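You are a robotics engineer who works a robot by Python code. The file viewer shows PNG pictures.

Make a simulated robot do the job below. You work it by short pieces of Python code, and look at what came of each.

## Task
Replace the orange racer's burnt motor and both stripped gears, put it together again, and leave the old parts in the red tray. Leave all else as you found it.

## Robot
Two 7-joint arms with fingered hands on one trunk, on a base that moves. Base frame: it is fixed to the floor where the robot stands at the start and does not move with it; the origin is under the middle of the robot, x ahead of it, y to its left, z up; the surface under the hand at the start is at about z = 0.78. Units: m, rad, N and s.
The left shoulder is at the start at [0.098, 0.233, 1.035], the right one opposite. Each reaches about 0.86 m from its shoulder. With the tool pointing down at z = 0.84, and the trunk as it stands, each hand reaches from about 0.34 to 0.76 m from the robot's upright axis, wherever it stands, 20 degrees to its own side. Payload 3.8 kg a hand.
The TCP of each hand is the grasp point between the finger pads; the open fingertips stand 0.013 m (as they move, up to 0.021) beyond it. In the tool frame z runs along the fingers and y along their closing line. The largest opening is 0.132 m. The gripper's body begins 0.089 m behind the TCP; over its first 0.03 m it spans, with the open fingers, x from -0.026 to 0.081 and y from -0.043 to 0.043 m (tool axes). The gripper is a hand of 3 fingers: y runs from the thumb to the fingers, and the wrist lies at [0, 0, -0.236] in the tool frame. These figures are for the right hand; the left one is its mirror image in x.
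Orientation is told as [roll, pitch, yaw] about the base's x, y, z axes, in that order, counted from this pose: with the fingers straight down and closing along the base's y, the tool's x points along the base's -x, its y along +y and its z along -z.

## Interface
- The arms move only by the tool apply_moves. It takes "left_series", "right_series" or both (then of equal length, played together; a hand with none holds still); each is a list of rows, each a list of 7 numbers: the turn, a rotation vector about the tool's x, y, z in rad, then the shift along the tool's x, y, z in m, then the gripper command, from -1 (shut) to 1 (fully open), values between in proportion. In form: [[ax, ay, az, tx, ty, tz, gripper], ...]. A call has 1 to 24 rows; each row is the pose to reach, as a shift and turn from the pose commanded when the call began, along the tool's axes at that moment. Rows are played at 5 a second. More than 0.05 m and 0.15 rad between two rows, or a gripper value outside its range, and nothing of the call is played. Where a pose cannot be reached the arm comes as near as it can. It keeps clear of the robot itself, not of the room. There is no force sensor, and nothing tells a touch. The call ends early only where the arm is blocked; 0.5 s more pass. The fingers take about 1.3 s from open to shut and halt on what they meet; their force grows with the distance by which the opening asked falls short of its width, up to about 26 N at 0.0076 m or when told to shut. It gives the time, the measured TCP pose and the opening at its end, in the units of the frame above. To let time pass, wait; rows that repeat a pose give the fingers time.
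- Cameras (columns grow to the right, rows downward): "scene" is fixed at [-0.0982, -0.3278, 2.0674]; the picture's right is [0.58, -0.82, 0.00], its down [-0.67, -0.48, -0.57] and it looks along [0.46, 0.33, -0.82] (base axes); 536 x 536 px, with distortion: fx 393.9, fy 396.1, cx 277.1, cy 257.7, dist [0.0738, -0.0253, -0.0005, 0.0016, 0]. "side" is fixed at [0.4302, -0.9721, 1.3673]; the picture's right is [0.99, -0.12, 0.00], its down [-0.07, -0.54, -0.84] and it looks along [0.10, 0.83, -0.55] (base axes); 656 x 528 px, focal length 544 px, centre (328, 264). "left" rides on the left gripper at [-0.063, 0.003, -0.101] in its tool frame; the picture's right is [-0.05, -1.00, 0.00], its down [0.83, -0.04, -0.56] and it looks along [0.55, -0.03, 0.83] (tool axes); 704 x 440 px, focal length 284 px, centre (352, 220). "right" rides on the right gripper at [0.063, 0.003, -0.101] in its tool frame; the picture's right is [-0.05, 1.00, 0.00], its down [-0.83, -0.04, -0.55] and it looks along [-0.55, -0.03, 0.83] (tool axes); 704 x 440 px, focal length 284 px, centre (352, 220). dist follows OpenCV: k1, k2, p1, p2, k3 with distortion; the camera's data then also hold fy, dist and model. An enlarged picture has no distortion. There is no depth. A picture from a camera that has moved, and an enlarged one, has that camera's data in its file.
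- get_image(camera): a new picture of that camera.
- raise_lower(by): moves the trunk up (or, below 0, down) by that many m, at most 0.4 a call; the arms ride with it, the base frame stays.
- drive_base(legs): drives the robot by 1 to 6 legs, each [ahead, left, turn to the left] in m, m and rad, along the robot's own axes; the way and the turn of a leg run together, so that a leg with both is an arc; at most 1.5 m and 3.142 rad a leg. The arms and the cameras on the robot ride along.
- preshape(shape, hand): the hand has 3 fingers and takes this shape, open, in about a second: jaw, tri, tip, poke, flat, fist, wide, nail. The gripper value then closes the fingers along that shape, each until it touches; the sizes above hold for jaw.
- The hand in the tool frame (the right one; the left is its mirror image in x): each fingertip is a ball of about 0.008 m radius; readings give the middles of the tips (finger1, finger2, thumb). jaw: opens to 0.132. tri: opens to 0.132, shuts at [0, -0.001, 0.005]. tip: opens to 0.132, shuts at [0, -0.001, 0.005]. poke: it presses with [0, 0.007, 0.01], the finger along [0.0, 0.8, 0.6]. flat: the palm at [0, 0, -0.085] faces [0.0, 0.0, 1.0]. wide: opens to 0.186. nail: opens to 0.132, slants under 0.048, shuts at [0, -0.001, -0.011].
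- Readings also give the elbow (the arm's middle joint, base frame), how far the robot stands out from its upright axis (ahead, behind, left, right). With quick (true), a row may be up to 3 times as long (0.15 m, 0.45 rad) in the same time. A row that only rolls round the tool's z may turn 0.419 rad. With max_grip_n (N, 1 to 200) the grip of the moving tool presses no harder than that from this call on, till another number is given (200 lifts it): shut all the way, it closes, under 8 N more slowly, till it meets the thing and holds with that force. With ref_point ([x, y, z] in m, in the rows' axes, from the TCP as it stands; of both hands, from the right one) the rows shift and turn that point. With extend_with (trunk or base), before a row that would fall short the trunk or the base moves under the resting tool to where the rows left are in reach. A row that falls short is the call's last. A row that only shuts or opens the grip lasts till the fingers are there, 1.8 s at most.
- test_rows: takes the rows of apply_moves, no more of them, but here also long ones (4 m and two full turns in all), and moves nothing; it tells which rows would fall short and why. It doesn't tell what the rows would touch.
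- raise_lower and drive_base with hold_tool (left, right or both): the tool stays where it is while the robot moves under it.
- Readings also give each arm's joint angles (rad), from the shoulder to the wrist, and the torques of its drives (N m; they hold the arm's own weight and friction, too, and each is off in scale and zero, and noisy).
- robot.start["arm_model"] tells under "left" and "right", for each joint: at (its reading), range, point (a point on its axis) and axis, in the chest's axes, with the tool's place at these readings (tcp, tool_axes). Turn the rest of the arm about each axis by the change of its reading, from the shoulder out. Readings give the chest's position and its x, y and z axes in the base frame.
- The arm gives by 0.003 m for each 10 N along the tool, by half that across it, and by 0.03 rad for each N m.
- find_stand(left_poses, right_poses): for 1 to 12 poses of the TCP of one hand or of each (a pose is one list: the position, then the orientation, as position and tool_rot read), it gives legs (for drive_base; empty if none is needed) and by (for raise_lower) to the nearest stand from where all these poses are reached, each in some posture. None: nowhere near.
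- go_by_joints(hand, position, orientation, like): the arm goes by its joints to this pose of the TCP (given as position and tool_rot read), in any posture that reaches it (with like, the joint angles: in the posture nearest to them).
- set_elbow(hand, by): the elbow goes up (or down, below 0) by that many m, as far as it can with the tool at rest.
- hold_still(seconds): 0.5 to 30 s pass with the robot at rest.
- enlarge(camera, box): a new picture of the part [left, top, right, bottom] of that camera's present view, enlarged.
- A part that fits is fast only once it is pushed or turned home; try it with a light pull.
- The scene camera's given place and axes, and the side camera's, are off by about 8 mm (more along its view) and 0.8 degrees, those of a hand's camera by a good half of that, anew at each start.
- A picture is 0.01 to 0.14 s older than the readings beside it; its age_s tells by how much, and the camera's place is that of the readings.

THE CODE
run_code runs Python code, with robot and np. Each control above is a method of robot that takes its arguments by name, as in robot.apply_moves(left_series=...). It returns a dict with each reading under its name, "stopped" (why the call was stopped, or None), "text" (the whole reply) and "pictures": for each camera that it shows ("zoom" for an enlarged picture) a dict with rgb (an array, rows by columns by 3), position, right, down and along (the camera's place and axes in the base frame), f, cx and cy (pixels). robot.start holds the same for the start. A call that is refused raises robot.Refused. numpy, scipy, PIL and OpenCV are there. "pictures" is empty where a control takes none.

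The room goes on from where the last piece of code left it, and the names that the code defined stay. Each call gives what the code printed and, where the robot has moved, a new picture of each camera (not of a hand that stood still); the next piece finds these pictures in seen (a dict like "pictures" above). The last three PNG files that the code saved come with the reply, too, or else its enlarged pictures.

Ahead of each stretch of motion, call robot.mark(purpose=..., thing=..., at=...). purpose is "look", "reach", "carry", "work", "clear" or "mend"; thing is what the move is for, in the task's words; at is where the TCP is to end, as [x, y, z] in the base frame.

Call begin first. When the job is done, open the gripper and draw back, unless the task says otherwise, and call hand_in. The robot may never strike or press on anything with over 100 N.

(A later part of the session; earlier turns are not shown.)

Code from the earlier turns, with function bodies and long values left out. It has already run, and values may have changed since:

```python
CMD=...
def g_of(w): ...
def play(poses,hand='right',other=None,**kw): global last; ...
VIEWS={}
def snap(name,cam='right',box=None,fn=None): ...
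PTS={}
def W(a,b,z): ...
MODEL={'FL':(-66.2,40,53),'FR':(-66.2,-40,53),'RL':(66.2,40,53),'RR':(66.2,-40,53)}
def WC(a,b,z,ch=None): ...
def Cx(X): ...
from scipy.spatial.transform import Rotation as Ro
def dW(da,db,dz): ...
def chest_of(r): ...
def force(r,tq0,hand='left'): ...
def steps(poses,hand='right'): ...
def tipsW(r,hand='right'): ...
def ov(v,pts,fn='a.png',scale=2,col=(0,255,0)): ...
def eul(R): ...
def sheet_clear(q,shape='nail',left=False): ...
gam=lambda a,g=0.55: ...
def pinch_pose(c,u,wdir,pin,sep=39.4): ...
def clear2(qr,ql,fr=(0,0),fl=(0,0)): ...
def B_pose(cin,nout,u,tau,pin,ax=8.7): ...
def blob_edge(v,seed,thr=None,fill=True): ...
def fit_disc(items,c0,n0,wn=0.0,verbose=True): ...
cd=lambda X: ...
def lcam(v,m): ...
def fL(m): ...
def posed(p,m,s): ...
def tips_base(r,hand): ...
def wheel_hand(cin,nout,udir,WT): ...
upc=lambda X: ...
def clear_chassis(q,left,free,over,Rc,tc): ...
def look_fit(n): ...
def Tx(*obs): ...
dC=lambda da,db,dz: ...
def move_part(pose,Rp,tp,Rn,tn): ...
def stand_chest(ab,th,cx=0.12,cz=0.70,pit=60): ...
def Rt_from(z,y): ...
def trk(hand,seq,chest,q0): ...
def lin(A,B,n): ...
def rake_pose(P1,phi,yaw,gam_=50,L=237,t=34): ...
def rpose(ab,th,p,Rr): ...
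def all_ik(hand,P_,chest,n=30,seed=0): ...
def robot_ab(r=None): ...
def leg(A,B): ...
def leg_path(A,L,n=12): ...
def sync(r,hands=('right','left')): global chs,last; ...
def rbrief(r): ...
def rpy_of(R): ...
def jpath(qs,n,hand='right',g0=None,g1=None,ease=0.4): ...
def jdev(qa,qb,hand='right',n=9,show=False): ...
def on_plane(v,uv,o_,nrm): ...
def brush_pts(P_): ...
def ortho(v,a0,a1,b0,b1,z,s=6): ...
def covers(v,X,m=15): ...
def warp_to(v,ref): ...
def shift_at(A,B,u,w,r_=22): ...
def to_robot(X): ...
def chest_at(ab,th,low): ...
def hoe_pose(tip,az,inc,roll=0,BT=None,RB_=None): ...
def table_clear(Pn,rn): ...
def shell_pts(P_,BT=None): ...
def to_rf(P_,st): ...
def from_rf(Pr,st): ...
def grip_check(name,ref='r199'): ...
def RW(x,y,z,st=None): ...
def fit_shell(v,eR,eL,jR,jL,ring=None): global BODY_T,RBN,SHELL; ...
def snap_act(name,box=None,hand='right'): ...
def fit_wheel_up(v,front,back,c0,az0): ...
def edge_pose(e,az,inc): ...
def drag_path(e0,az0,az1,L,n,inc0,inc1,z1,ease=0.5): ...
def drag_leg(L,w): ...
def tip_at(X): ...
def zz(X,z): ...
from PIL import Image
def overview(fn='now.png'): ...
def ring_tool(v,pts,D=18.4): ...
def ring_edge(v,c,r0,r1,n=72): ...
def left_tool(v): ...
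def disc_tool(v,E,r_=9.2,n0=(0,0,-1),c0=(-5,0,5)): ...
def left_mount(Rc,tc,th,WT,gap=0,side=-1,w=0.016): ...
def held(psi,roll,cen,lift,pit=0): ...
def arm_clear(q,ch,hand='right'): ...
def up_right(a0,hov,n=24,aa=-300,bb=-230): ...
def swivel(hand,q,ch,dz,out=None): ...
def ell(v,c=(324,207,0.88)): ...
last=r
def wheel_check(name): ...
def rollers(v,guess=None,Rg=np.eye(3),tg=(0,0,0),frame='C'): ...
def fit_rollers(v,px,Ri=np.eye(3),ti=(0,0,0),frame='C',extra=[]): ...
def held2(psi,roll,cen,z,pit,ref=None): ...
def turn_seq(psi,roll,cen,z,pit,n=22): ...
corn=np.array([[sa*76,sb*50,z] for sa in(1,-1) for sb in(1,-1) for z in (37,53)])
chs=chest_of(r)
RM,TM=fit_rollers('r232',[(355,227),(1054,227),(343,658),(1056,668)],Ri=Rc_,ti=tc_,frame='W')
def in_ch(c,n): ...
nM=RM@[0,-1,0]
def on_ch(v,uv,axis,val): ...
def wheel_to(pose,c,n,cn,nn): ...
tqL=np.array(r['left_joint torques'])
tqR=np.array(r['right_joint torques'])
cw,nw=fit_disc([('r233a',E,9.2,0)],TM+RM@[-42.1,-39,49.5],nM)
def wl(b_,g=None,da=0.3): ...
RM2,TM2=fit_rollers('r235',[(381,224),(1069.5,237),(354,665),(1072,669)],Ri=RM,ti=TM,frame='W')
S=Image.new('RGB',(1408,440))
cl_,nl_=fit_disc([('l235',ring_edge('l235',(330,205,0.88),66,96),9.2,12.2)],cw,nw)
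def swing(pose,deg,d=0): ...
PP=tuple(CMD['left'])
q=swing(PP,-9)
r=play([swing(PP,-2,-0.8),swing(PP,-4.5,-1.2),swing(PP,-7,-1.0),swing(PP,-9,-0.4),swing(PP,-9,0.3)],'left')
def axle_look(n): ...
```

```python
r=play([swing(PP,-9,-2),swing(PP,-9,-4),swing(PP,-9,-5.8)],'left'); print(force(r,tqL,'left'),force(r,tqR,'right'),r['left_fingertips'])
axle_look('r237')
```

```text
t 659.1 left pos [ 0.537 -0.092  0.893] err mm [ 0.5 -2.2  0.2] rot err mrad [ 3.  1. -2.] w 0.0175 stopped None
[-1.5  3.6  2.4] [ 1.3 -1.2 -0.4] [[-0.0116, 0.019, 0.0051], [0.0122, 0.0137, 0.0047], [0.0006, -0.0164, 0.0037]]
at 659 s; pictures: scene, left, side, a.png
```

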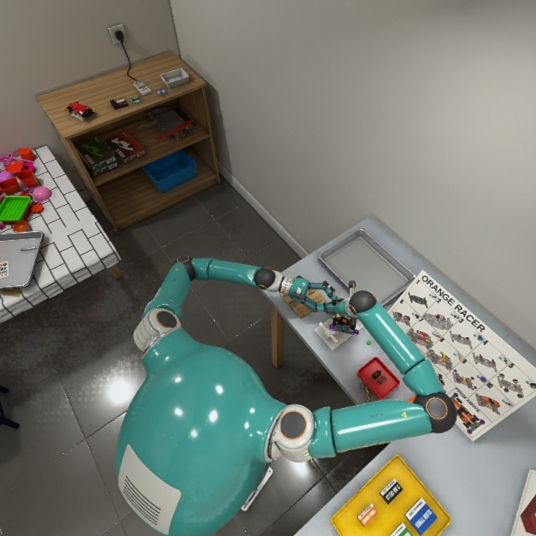

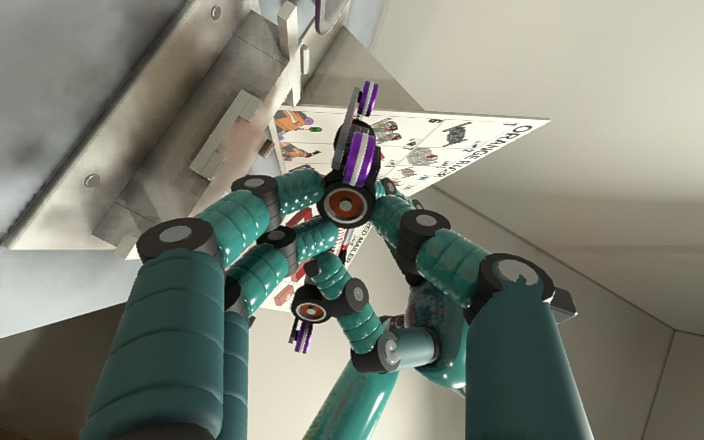

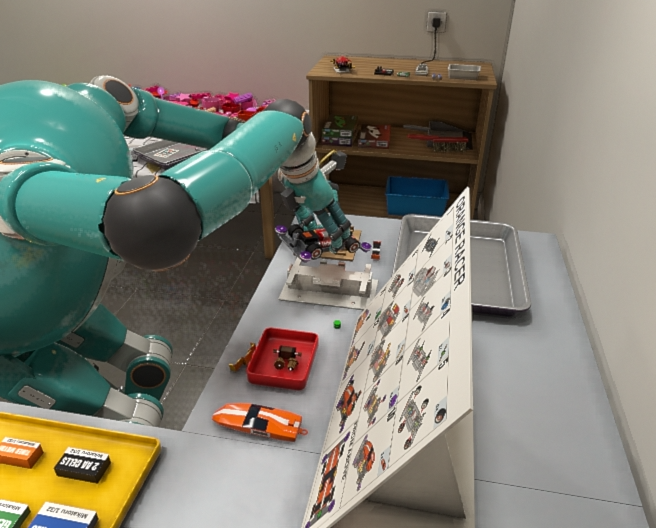

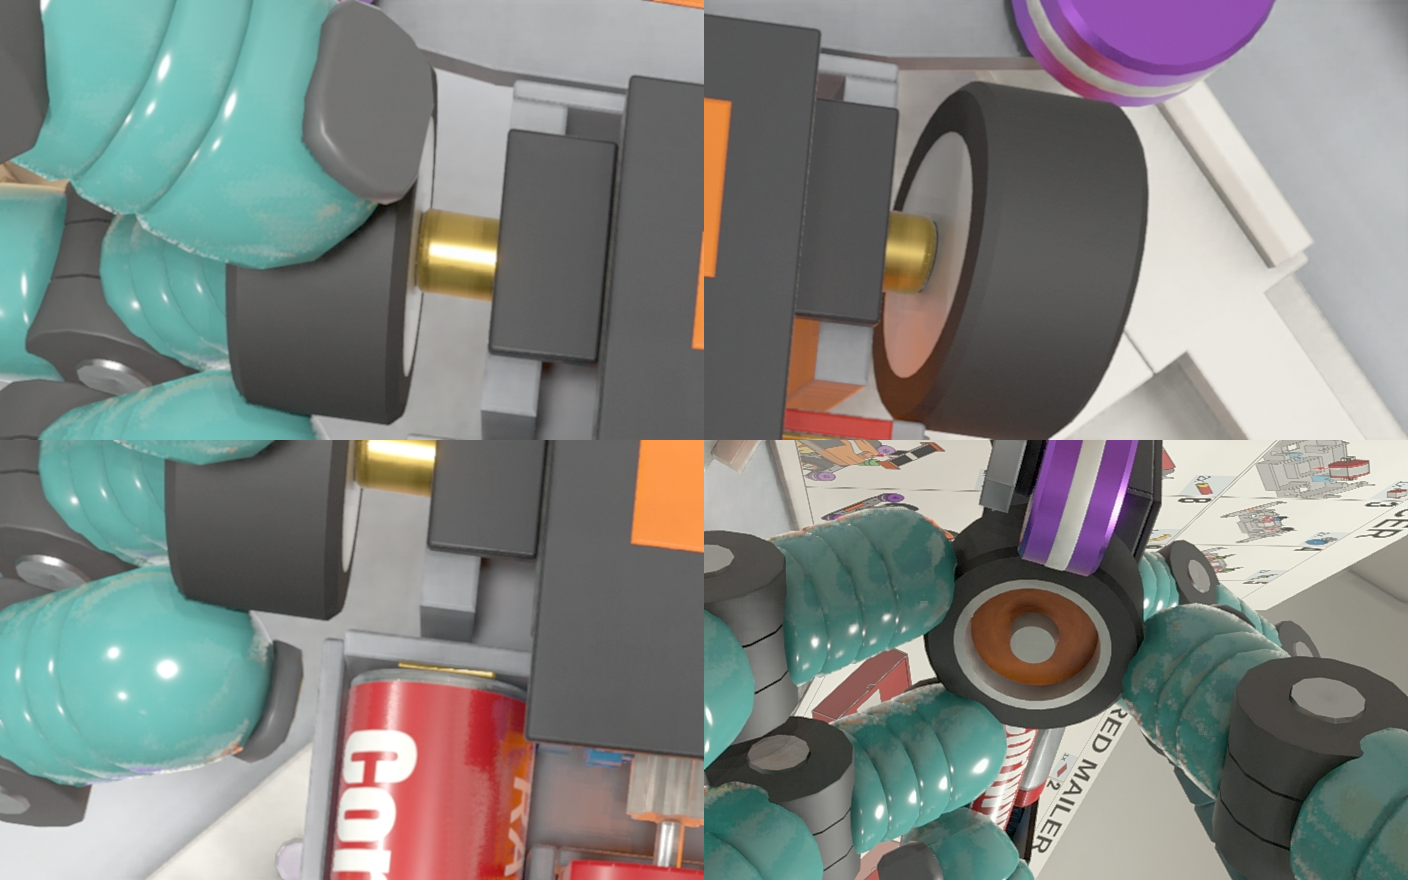

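```python
r=play([swing(PP,-9,-7),swing(PP,-9,-8)],'left'); print(force(r,tqL,'left'),force(r,tqR,'right'),r['left_fingertips'])
axle_look('r238')
```

```text
t 659.6 left pos [ 0.536 -0.09   0.892] err mm [ 0.7 -2.1 -0.4] rot err mrad [ 1. -0. -1.] w 0.0175 stopped None
[-0.   2.5  1.2] [ 2.4 -1.3 -0.5] [[-0.0116, 0.019, 0.0051], [0.0122, 0.0137, 0.0047], [0.0006, -0.0164, 0.0037]]
at 660 s; pictures: scene, side, a.png
```

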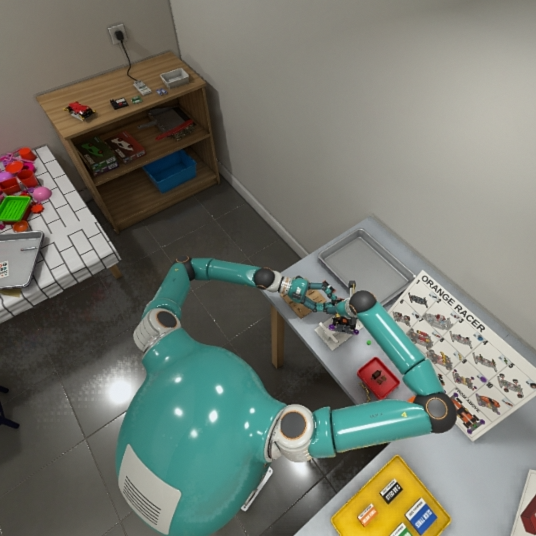

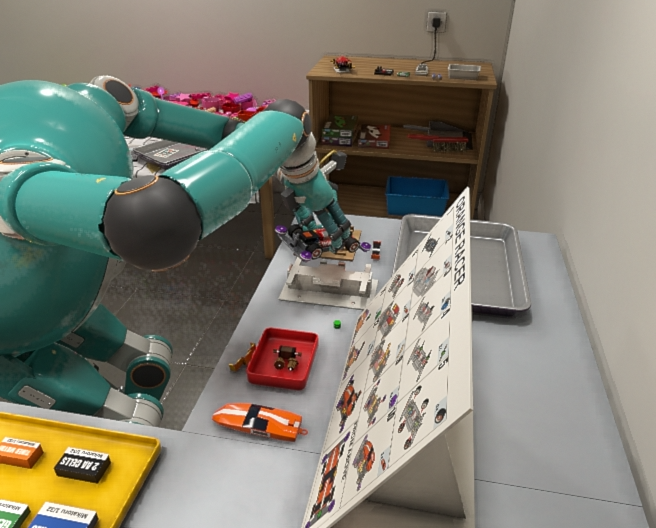

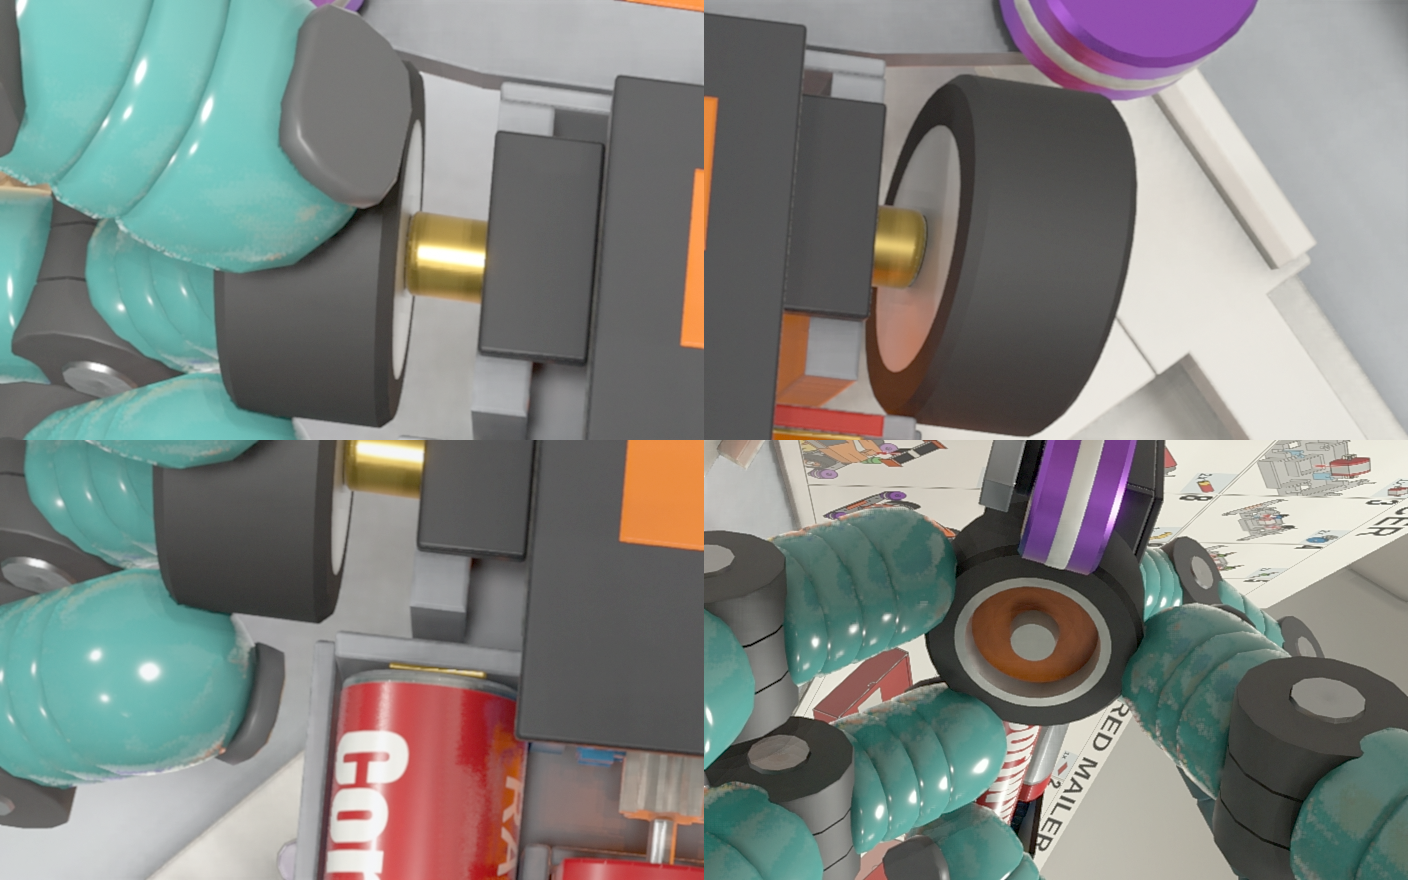

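```python
def og(q,w): return (q[0],q[1],g_of(w))
robot.mark(purpose='clear',thing='front wheel',at=[float(x) for x in swing(PP,-9,-90)[0]])
r=play([swing(PP,-9,-5.3),og(swing(PP,-9,-5.3),0.030)]+[og(swing(PP,-9,-d),0.030) for d in (8,14,24,38,55,72,85,92)],'left'); print(r['left_fingertips'])
snap('r239','right'); rollers('r239',Rg=RM,tg=TM,frame='W')
snap('r239a','right',[245,80,359,152]); gam(VIEWS['r239a']['rgb'],0.6).save('b.png')
```

```text
t 662.9 left pos [ 0.497 -0.017  0.906] err mm [-0.5 -2.6  0.7] rot err mrad [ 1. -0. -1.] w 0.0291 stopped None
[[-0.0123, 0.0224, 0.0063], [0.0114, 0.0227, 0.0043], [-0.0005, -0.0239, 0.0041]]
at 663 s; pictures: scene, left, side, a.png, b.png
```

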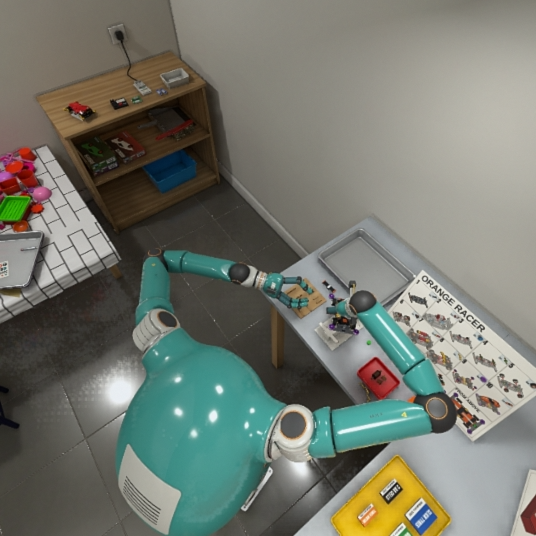

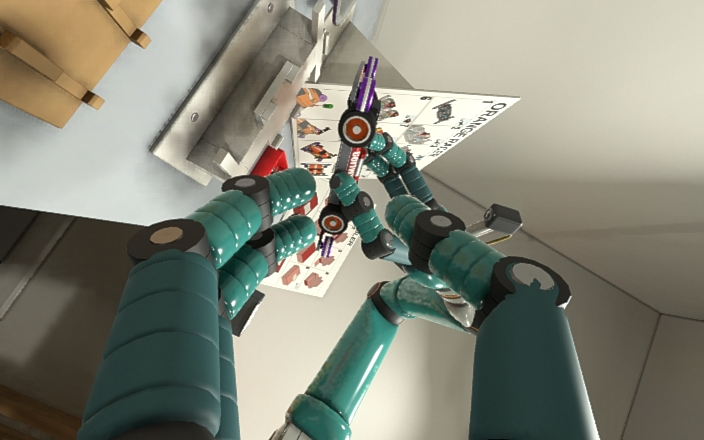

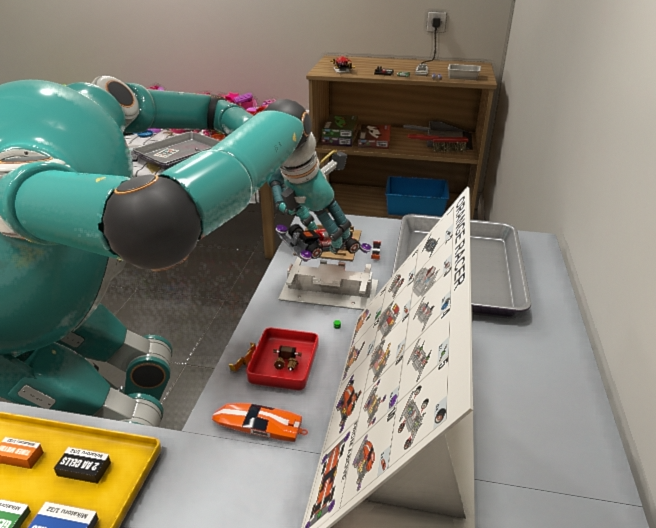

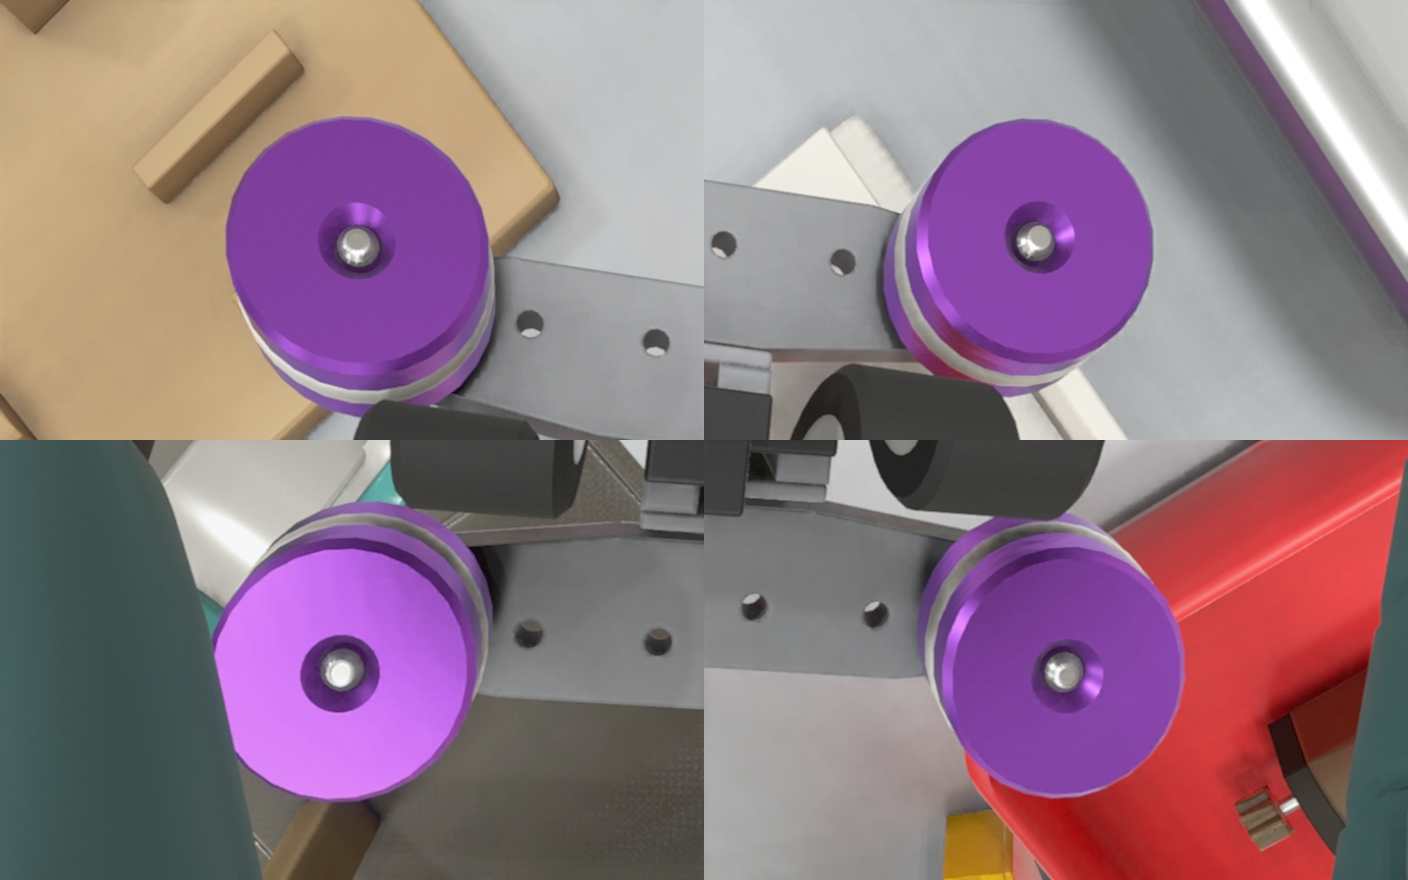

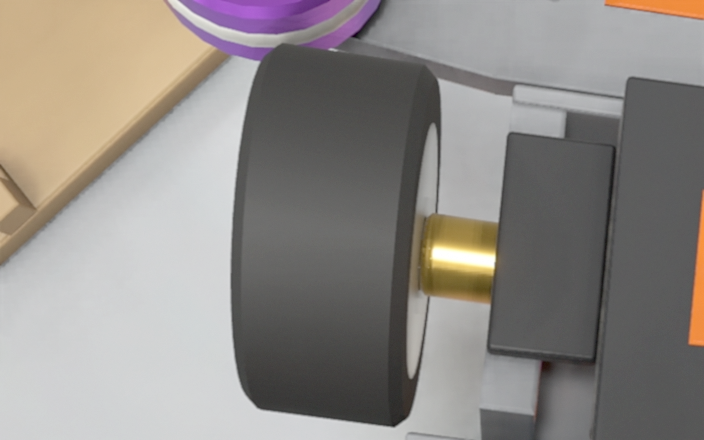

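```python
RM3,TM3=fit_rollers('r239',[(357,241),(1040,236),(340,673),(1068,676)],Ri=RM,ti=TM,frame='W')
for t_ in last['right_fingertips']: print(np.round(RM3.T@(Cx(CMD['right'][0]+CMD['right'][1]@np.array(t_))-TM3),1))
REF3=(tuple(CMD['right']),RM3,TM3); c3=TM3+RM3@[0,0,50.]
e3=Ro.from_matrix(RM3).as_euler('ZXY',degrees=True); print(e3,c3)
RSw,TSw=fit_rollers('r230',[(365,218),(1076.5,225),(356,670),(1067,670)],frame='W'); cS=TSw+RSw@[0,0,50.]; eS=Ro.from_matrix(RSw).as_euler('ZXY',degrees=True); print(eS,cS)
def back_seq(n=23,zend=22):
    out=[]
    for s in np.arange(1,n+1)/n:
        e=0.6*s+0.4*(3*s*s-2*s**3); u=np.clip(e/0.93,0,1); w=np.clip((s-0.62)/0.38,0,1); w=3*w*w-2*w**3
        out.append(held2(e3[0]+(eS[0]-e3[0])*u,e3[1]+(eS[1]-e3[1])*u,c3[:2]+(cS[:2]-c3[:2])*u,c3[2]+(cS[2]+zend-c3[2])*w,e3[2]+(eS[2]-e3[2])*u,REF3))
    return out
ts=back_seq(); sr=[t[2] for t in ts]; qr=np.array(last['right_joint angles']); print(steps(sr))
q=qr
for k in range(0,23,4):
    o=trk('right',sr[k:k+4],chs,q); q=o[0]; print(np.round(q,2),o[1:3],o[4],o[5],sheet_clear(sr[min(k+3,22)],'tip'),int((ts[min(k+3,22)][1]+corn@ts[min(k+3,22)][0].T)[:,2].min()))
fin=held2(eS[0],eS[1],cS[:2],cS[2],eS[2],REF3)[2]; print(trk('right',[fin]*2,chs,q),eul(fin[1]))
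print([clear_chassis(CMD['left'],True,0,0,t[0],t[1])[0][1] for t in ts[::3]],[clear2(s,CMD['left'],(1,7),(0,0))[0] for s in sr[::3]])
```

```text
t [-23.49  -3.11  63.59] zyx [-133.2  -13.5   -8.5] res [ 1. -1. -1. -1.  1.  0. -1.  1.]
[-15.5  22.5  61.8]
[ 2.7 31.4 49.4]
[  2.  -34.3  48.9]
[-135.171   -8.239  -13.607] [-10.238   0.242 111.684]
t [0.11 1.27 0.92] zyx [-0.1  0.  -0.2] res [ 0. -0. -0. -1.  1.  0. -1.  0.]
[-0.064 -0.247  0.018] [ 0.122  1.483 50.916]
(np.float64(0.006687949396974181), np.float64(0.13223367937428024))
[ 2.04  1.42 -1.25  2.01  1.79 -1.19  1.67] (0.45, 0.0) [-114. -378.  318.] [-30. -91. 334.] 97.9 77
[ 1.96  1.39 -1.19  1.87  1.97 -1.24  1.05] (0.53, 0.0) [-109. -374.  305.] [  10. -101.  330.] 94.5 82
[ 1.92  1.28 -1.13  1.65  2.12 -1.44  0.42] (0.57, 0.0) [ -92. -347.  287.] [ 60. -93. 325.] 105.3 87
[ 1.93  1.1  -1.12  1.38  2.16 -1.72 -0.12] (0.29, 0.0) [ -72. -296.  272.] [106. -60. 315.] 77.1 89
[ 2.14  0.96 -1.55  1.15  2.32 -1.79 -0.7 ] (0.22, 0.0) [ -65. -237.  304.] [133. -13. 285.] 61.0 69
[ 2.2   0.92 -1.7   1.11  2.38 -1.76 -0.82] (0.23, 0.0) [ -65. -223.  314.] [135.  -5. 273.] 60.8 59
(array([ 2.166,  0.912, -1.708,  1.115,  2.37 , -1.724, -0.834]), 0.28, 0.0, array([-384., -210.,  256.]), array([ -64., -222.,  304.]), array([135.,  -5., 251.])) [ 9.6 34.6  1.2]
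[66.0, 51.2, 40.9, 40.6, 54.6, 42.5, 46.1, 58.0] [82.1, 89.4, 99.2, 104.3, 97.7, 91.9, 87.4, 83.8]
at 663 s; pictures: none, as the robot has not moved
```

```python
robot.mark(purpose='carry',thing='chassis back into its stand',at=[float(x) for x in fin[0]])
ts=back_seq(23,14); sr=[t[2] for t in ts]; print([int((t[1]+corn@t[0].T)[:,2].min()) for t in ts[-8:]],[round(np.degrees(np.arctan2(t[0][1,0],t[0][0,0]))) for t in ts[-8:]])
r=play(sr,'right'); chs=chest_of(r); print(np.round(r['right_joint angles'],2),r['right_fingertips'])
snap('r240','right'); rollers('r240',Rg=ts[-1][0],tg=ts[-1][1],frame='W')
```

```text
[88, 83, 77, 70, 63, 57, 53, 51] [-29, -22, -16, -10, -4, 0, 0, 0]
t 667.9 right pos [ 0.531 -0.152  0.851] err mm [ 0.4 -0.   0.6] rot err mrad [-3.  2.  0.] w 0.0457 stopped None
[ 1.98  0.9  -1.27  1.11  2.12 -1.91 -0.69] [[0.0117, 0.0267, 0.0048], [-0.0116, 0.0324, 0.0047], [0.0007, -0.0321, 0.0042]]
at 668 s; pictures: scene, right, side, a.png
```

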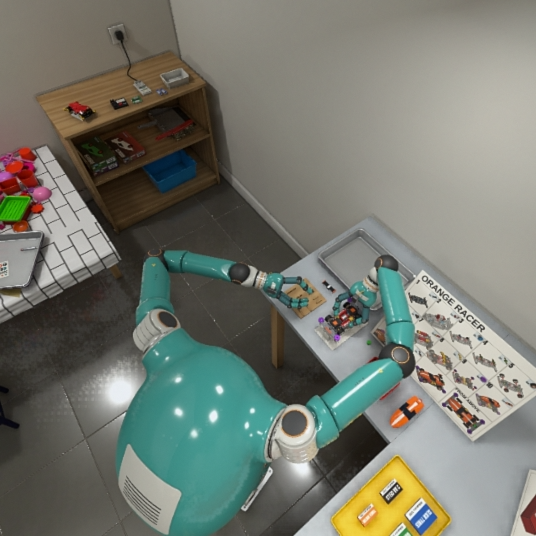

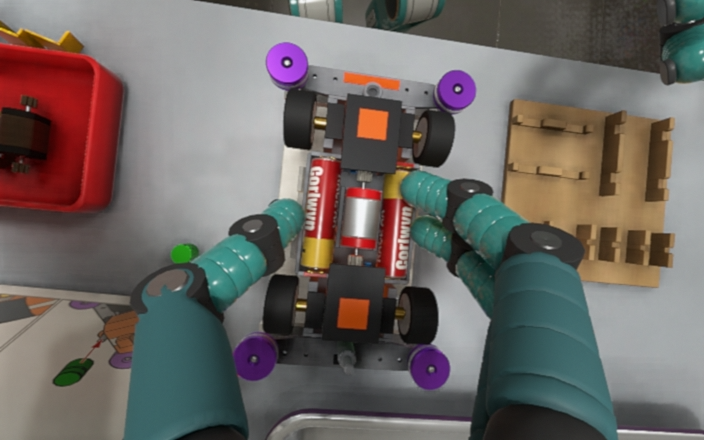

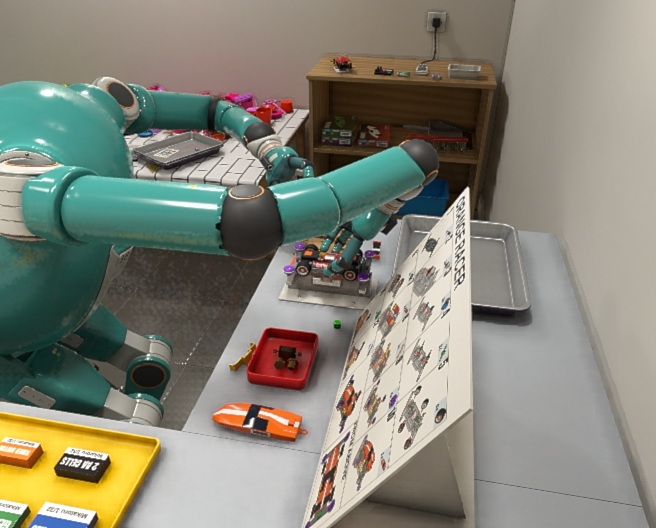

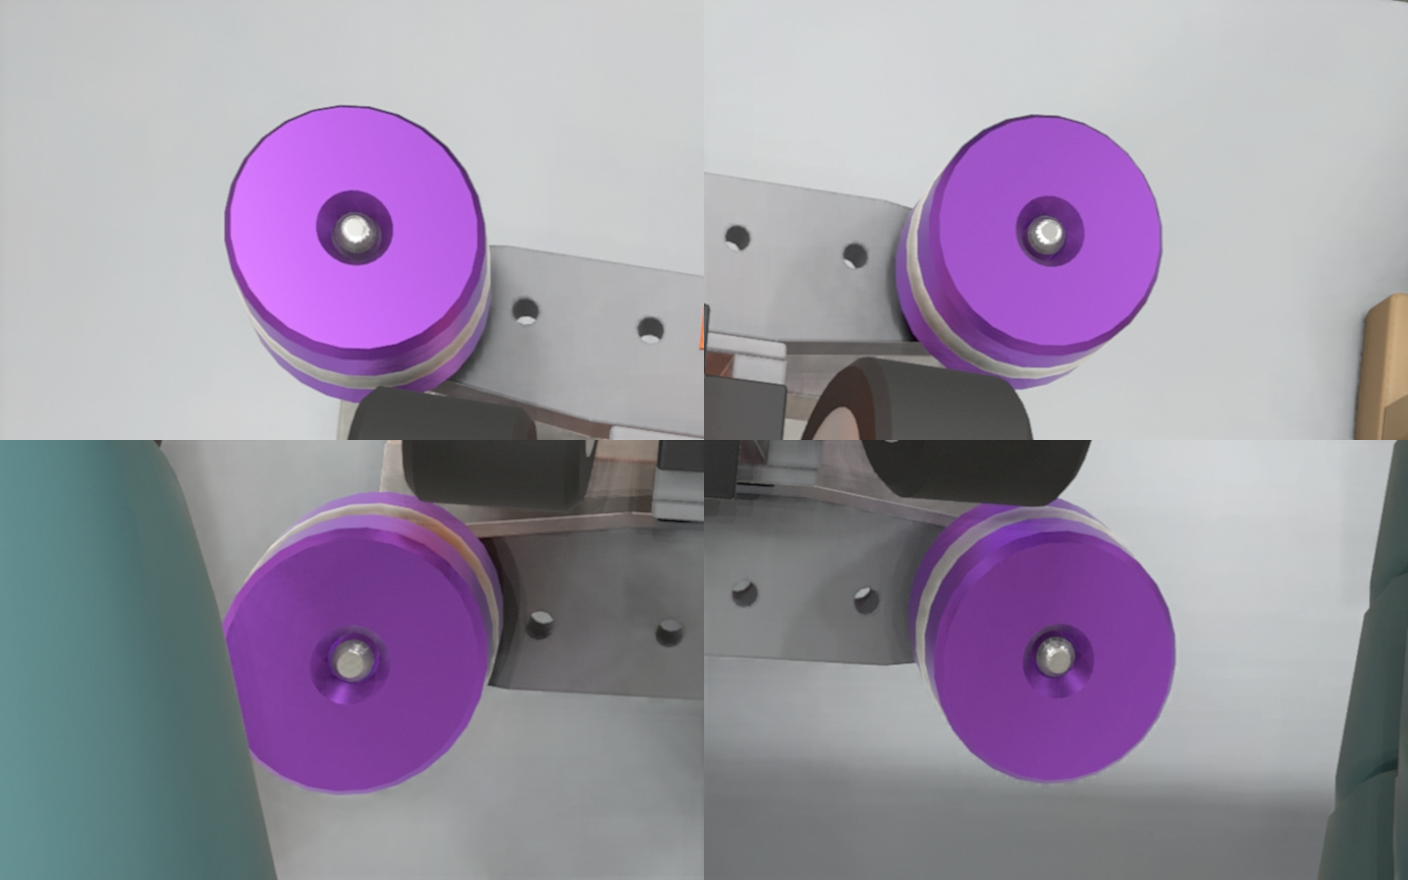

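```python
RD,TD=fit_rollers('r240',[(354,227),(1050,231),(350,665),(1058.5,662)],ti=(0,0,15),frame='W')
print('centre',np.round(TD+RD@[0,0,45.],2),'seat',np.round(TSw+RSw@[0,0,45.],2))
S=Image.new('RGB',(1408,1760)); S.paste(gam(VIEWS['r230']['rgb'],0.8).resize((1408,880),Image.LANCZOS),(0,0)); S.paste(gam(VIEWS['r240']['rgb'],0.8).resize((1408,880),Image.LANCZOS),(0,880)); S.save('a.png')
snap('s240','side',[265,215,405,320]); ov('s240',[W(*(TD+RD@np.array(MODEL[k]))) for k in ('FL','FR','RL','RR')],'b.png'); print([k for k in PTS])
```

```text
t [ 0.8   0.99 14.6 ] zyx [-0.1 -0.6 -0.7] res [ 1.  0. -1. -1.  1.  1. -1.  0.]
centre [ 0.3   1.51 59.6 ] seat [ 0.12  1.46 45.92]
['FL', 'FR', 'RL', 'RR', 'scrFR', 'scrRR', 'holeFL', 'holeFR', 'plFR', 'plFL', 'plRR', 'bFL', 'bFR', 'bNL', 'bNR', 'winFL', 'winFR', 'winRR', 'winRL', 'sheetBL', 'c11', 'pin1', 'pin2', 'c12', 'c11b', 'c11c', 'c11d', 'scrFL', 'scrRL']
at 668 s; pictures: a.png, b.png
```

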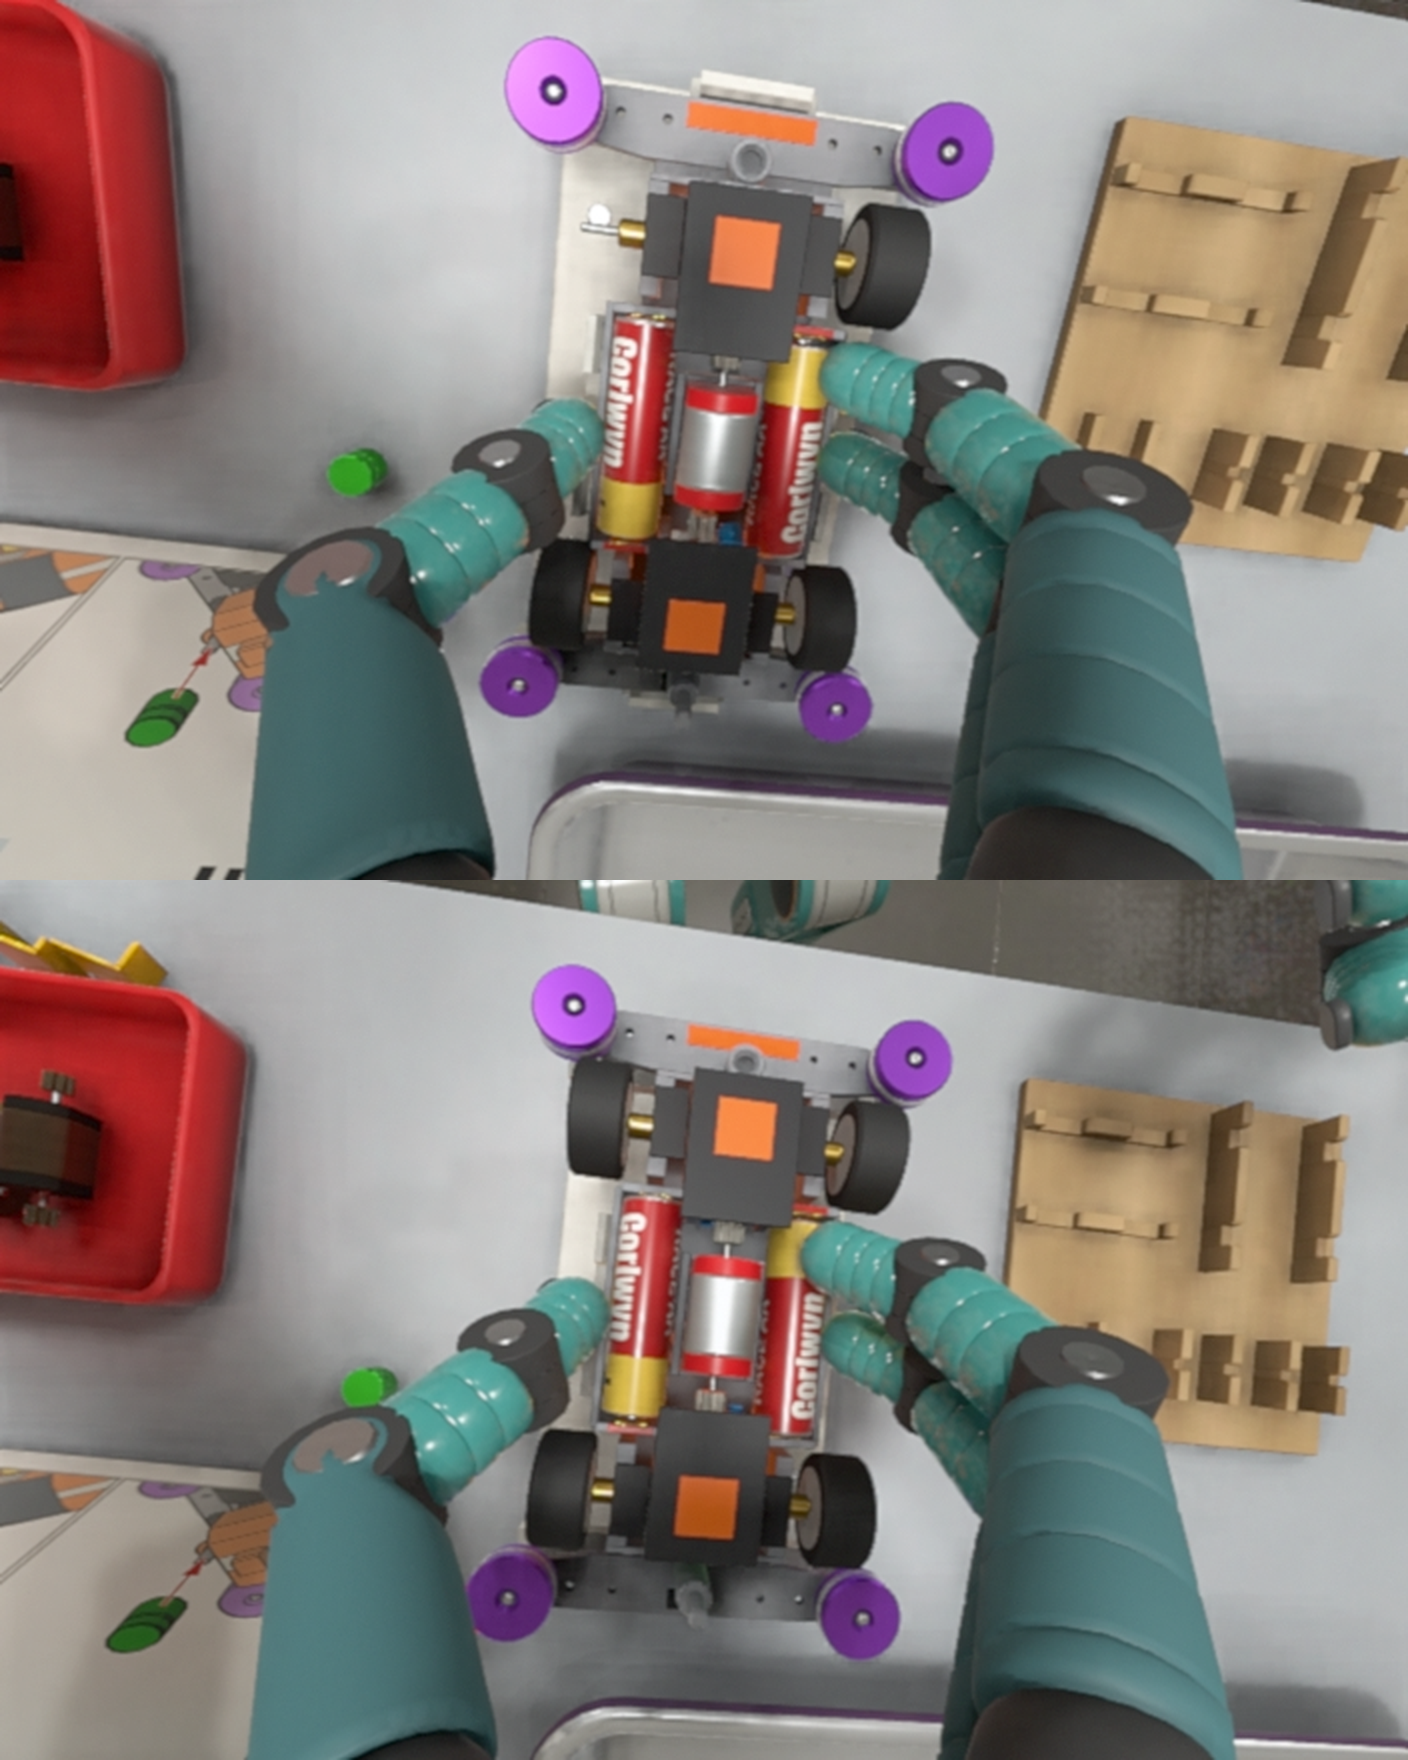

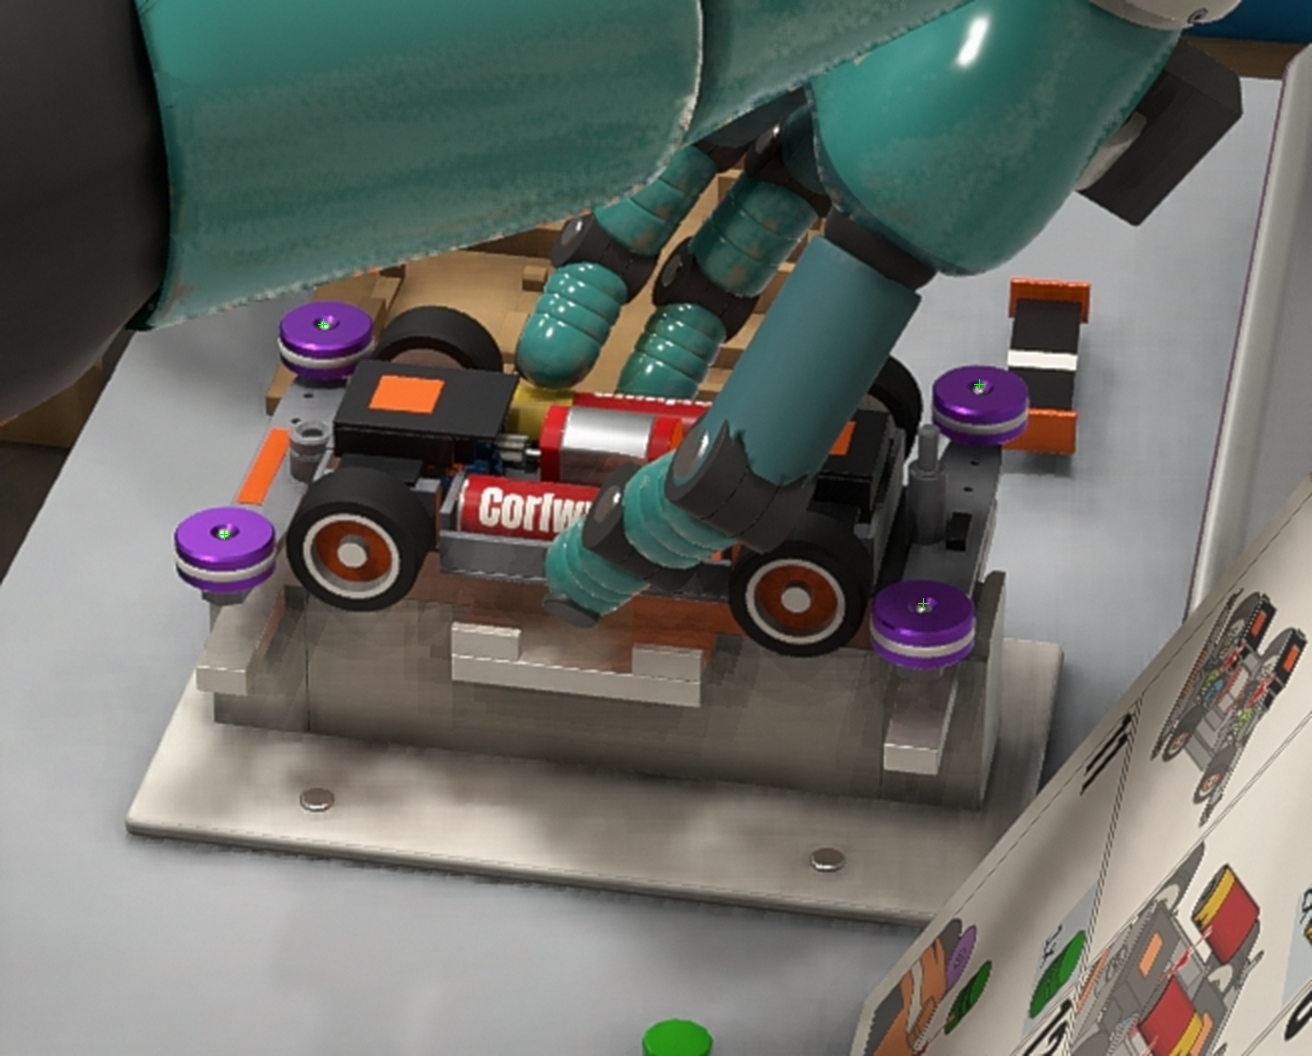

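```python
REF4=(tuple(CMD['right']),RD,TD); tqR=np.array(last['right_joint torques'])
sq=[held2(0.0,0,(-0.05,1.1),50+z,0,REF4)[2] for z in (11.5,8.5,6,3.8,1.8,0.2)]
r=play(sq,'right'); print(force(r,tqR,'right'),r['right_fingertips'])
snap('r241','right'); rollers('r241',frame='W')
snap('s241','side',[265,215,405,320]); ov('s241',[WC(*MODEL[k]) for k in ('FL','FR','RL','RR')],'b.png')
```

```text
t 669.6 right pos [ 0.53  -0.153  0.837] err mm [-0.5 -1.   0.4] rot err mrad [-0.  3.  5.] w 0.0467 stopped None
[ 0.7  0.4 -2.7] [[0.0118, 0.0272, 0.0037], [-0.0116, 0.0324, 0.0047], [0.0007, -0.0321, 0.0042]]
at 670 s; pictures: scene, right, side, a.png, b.png
```

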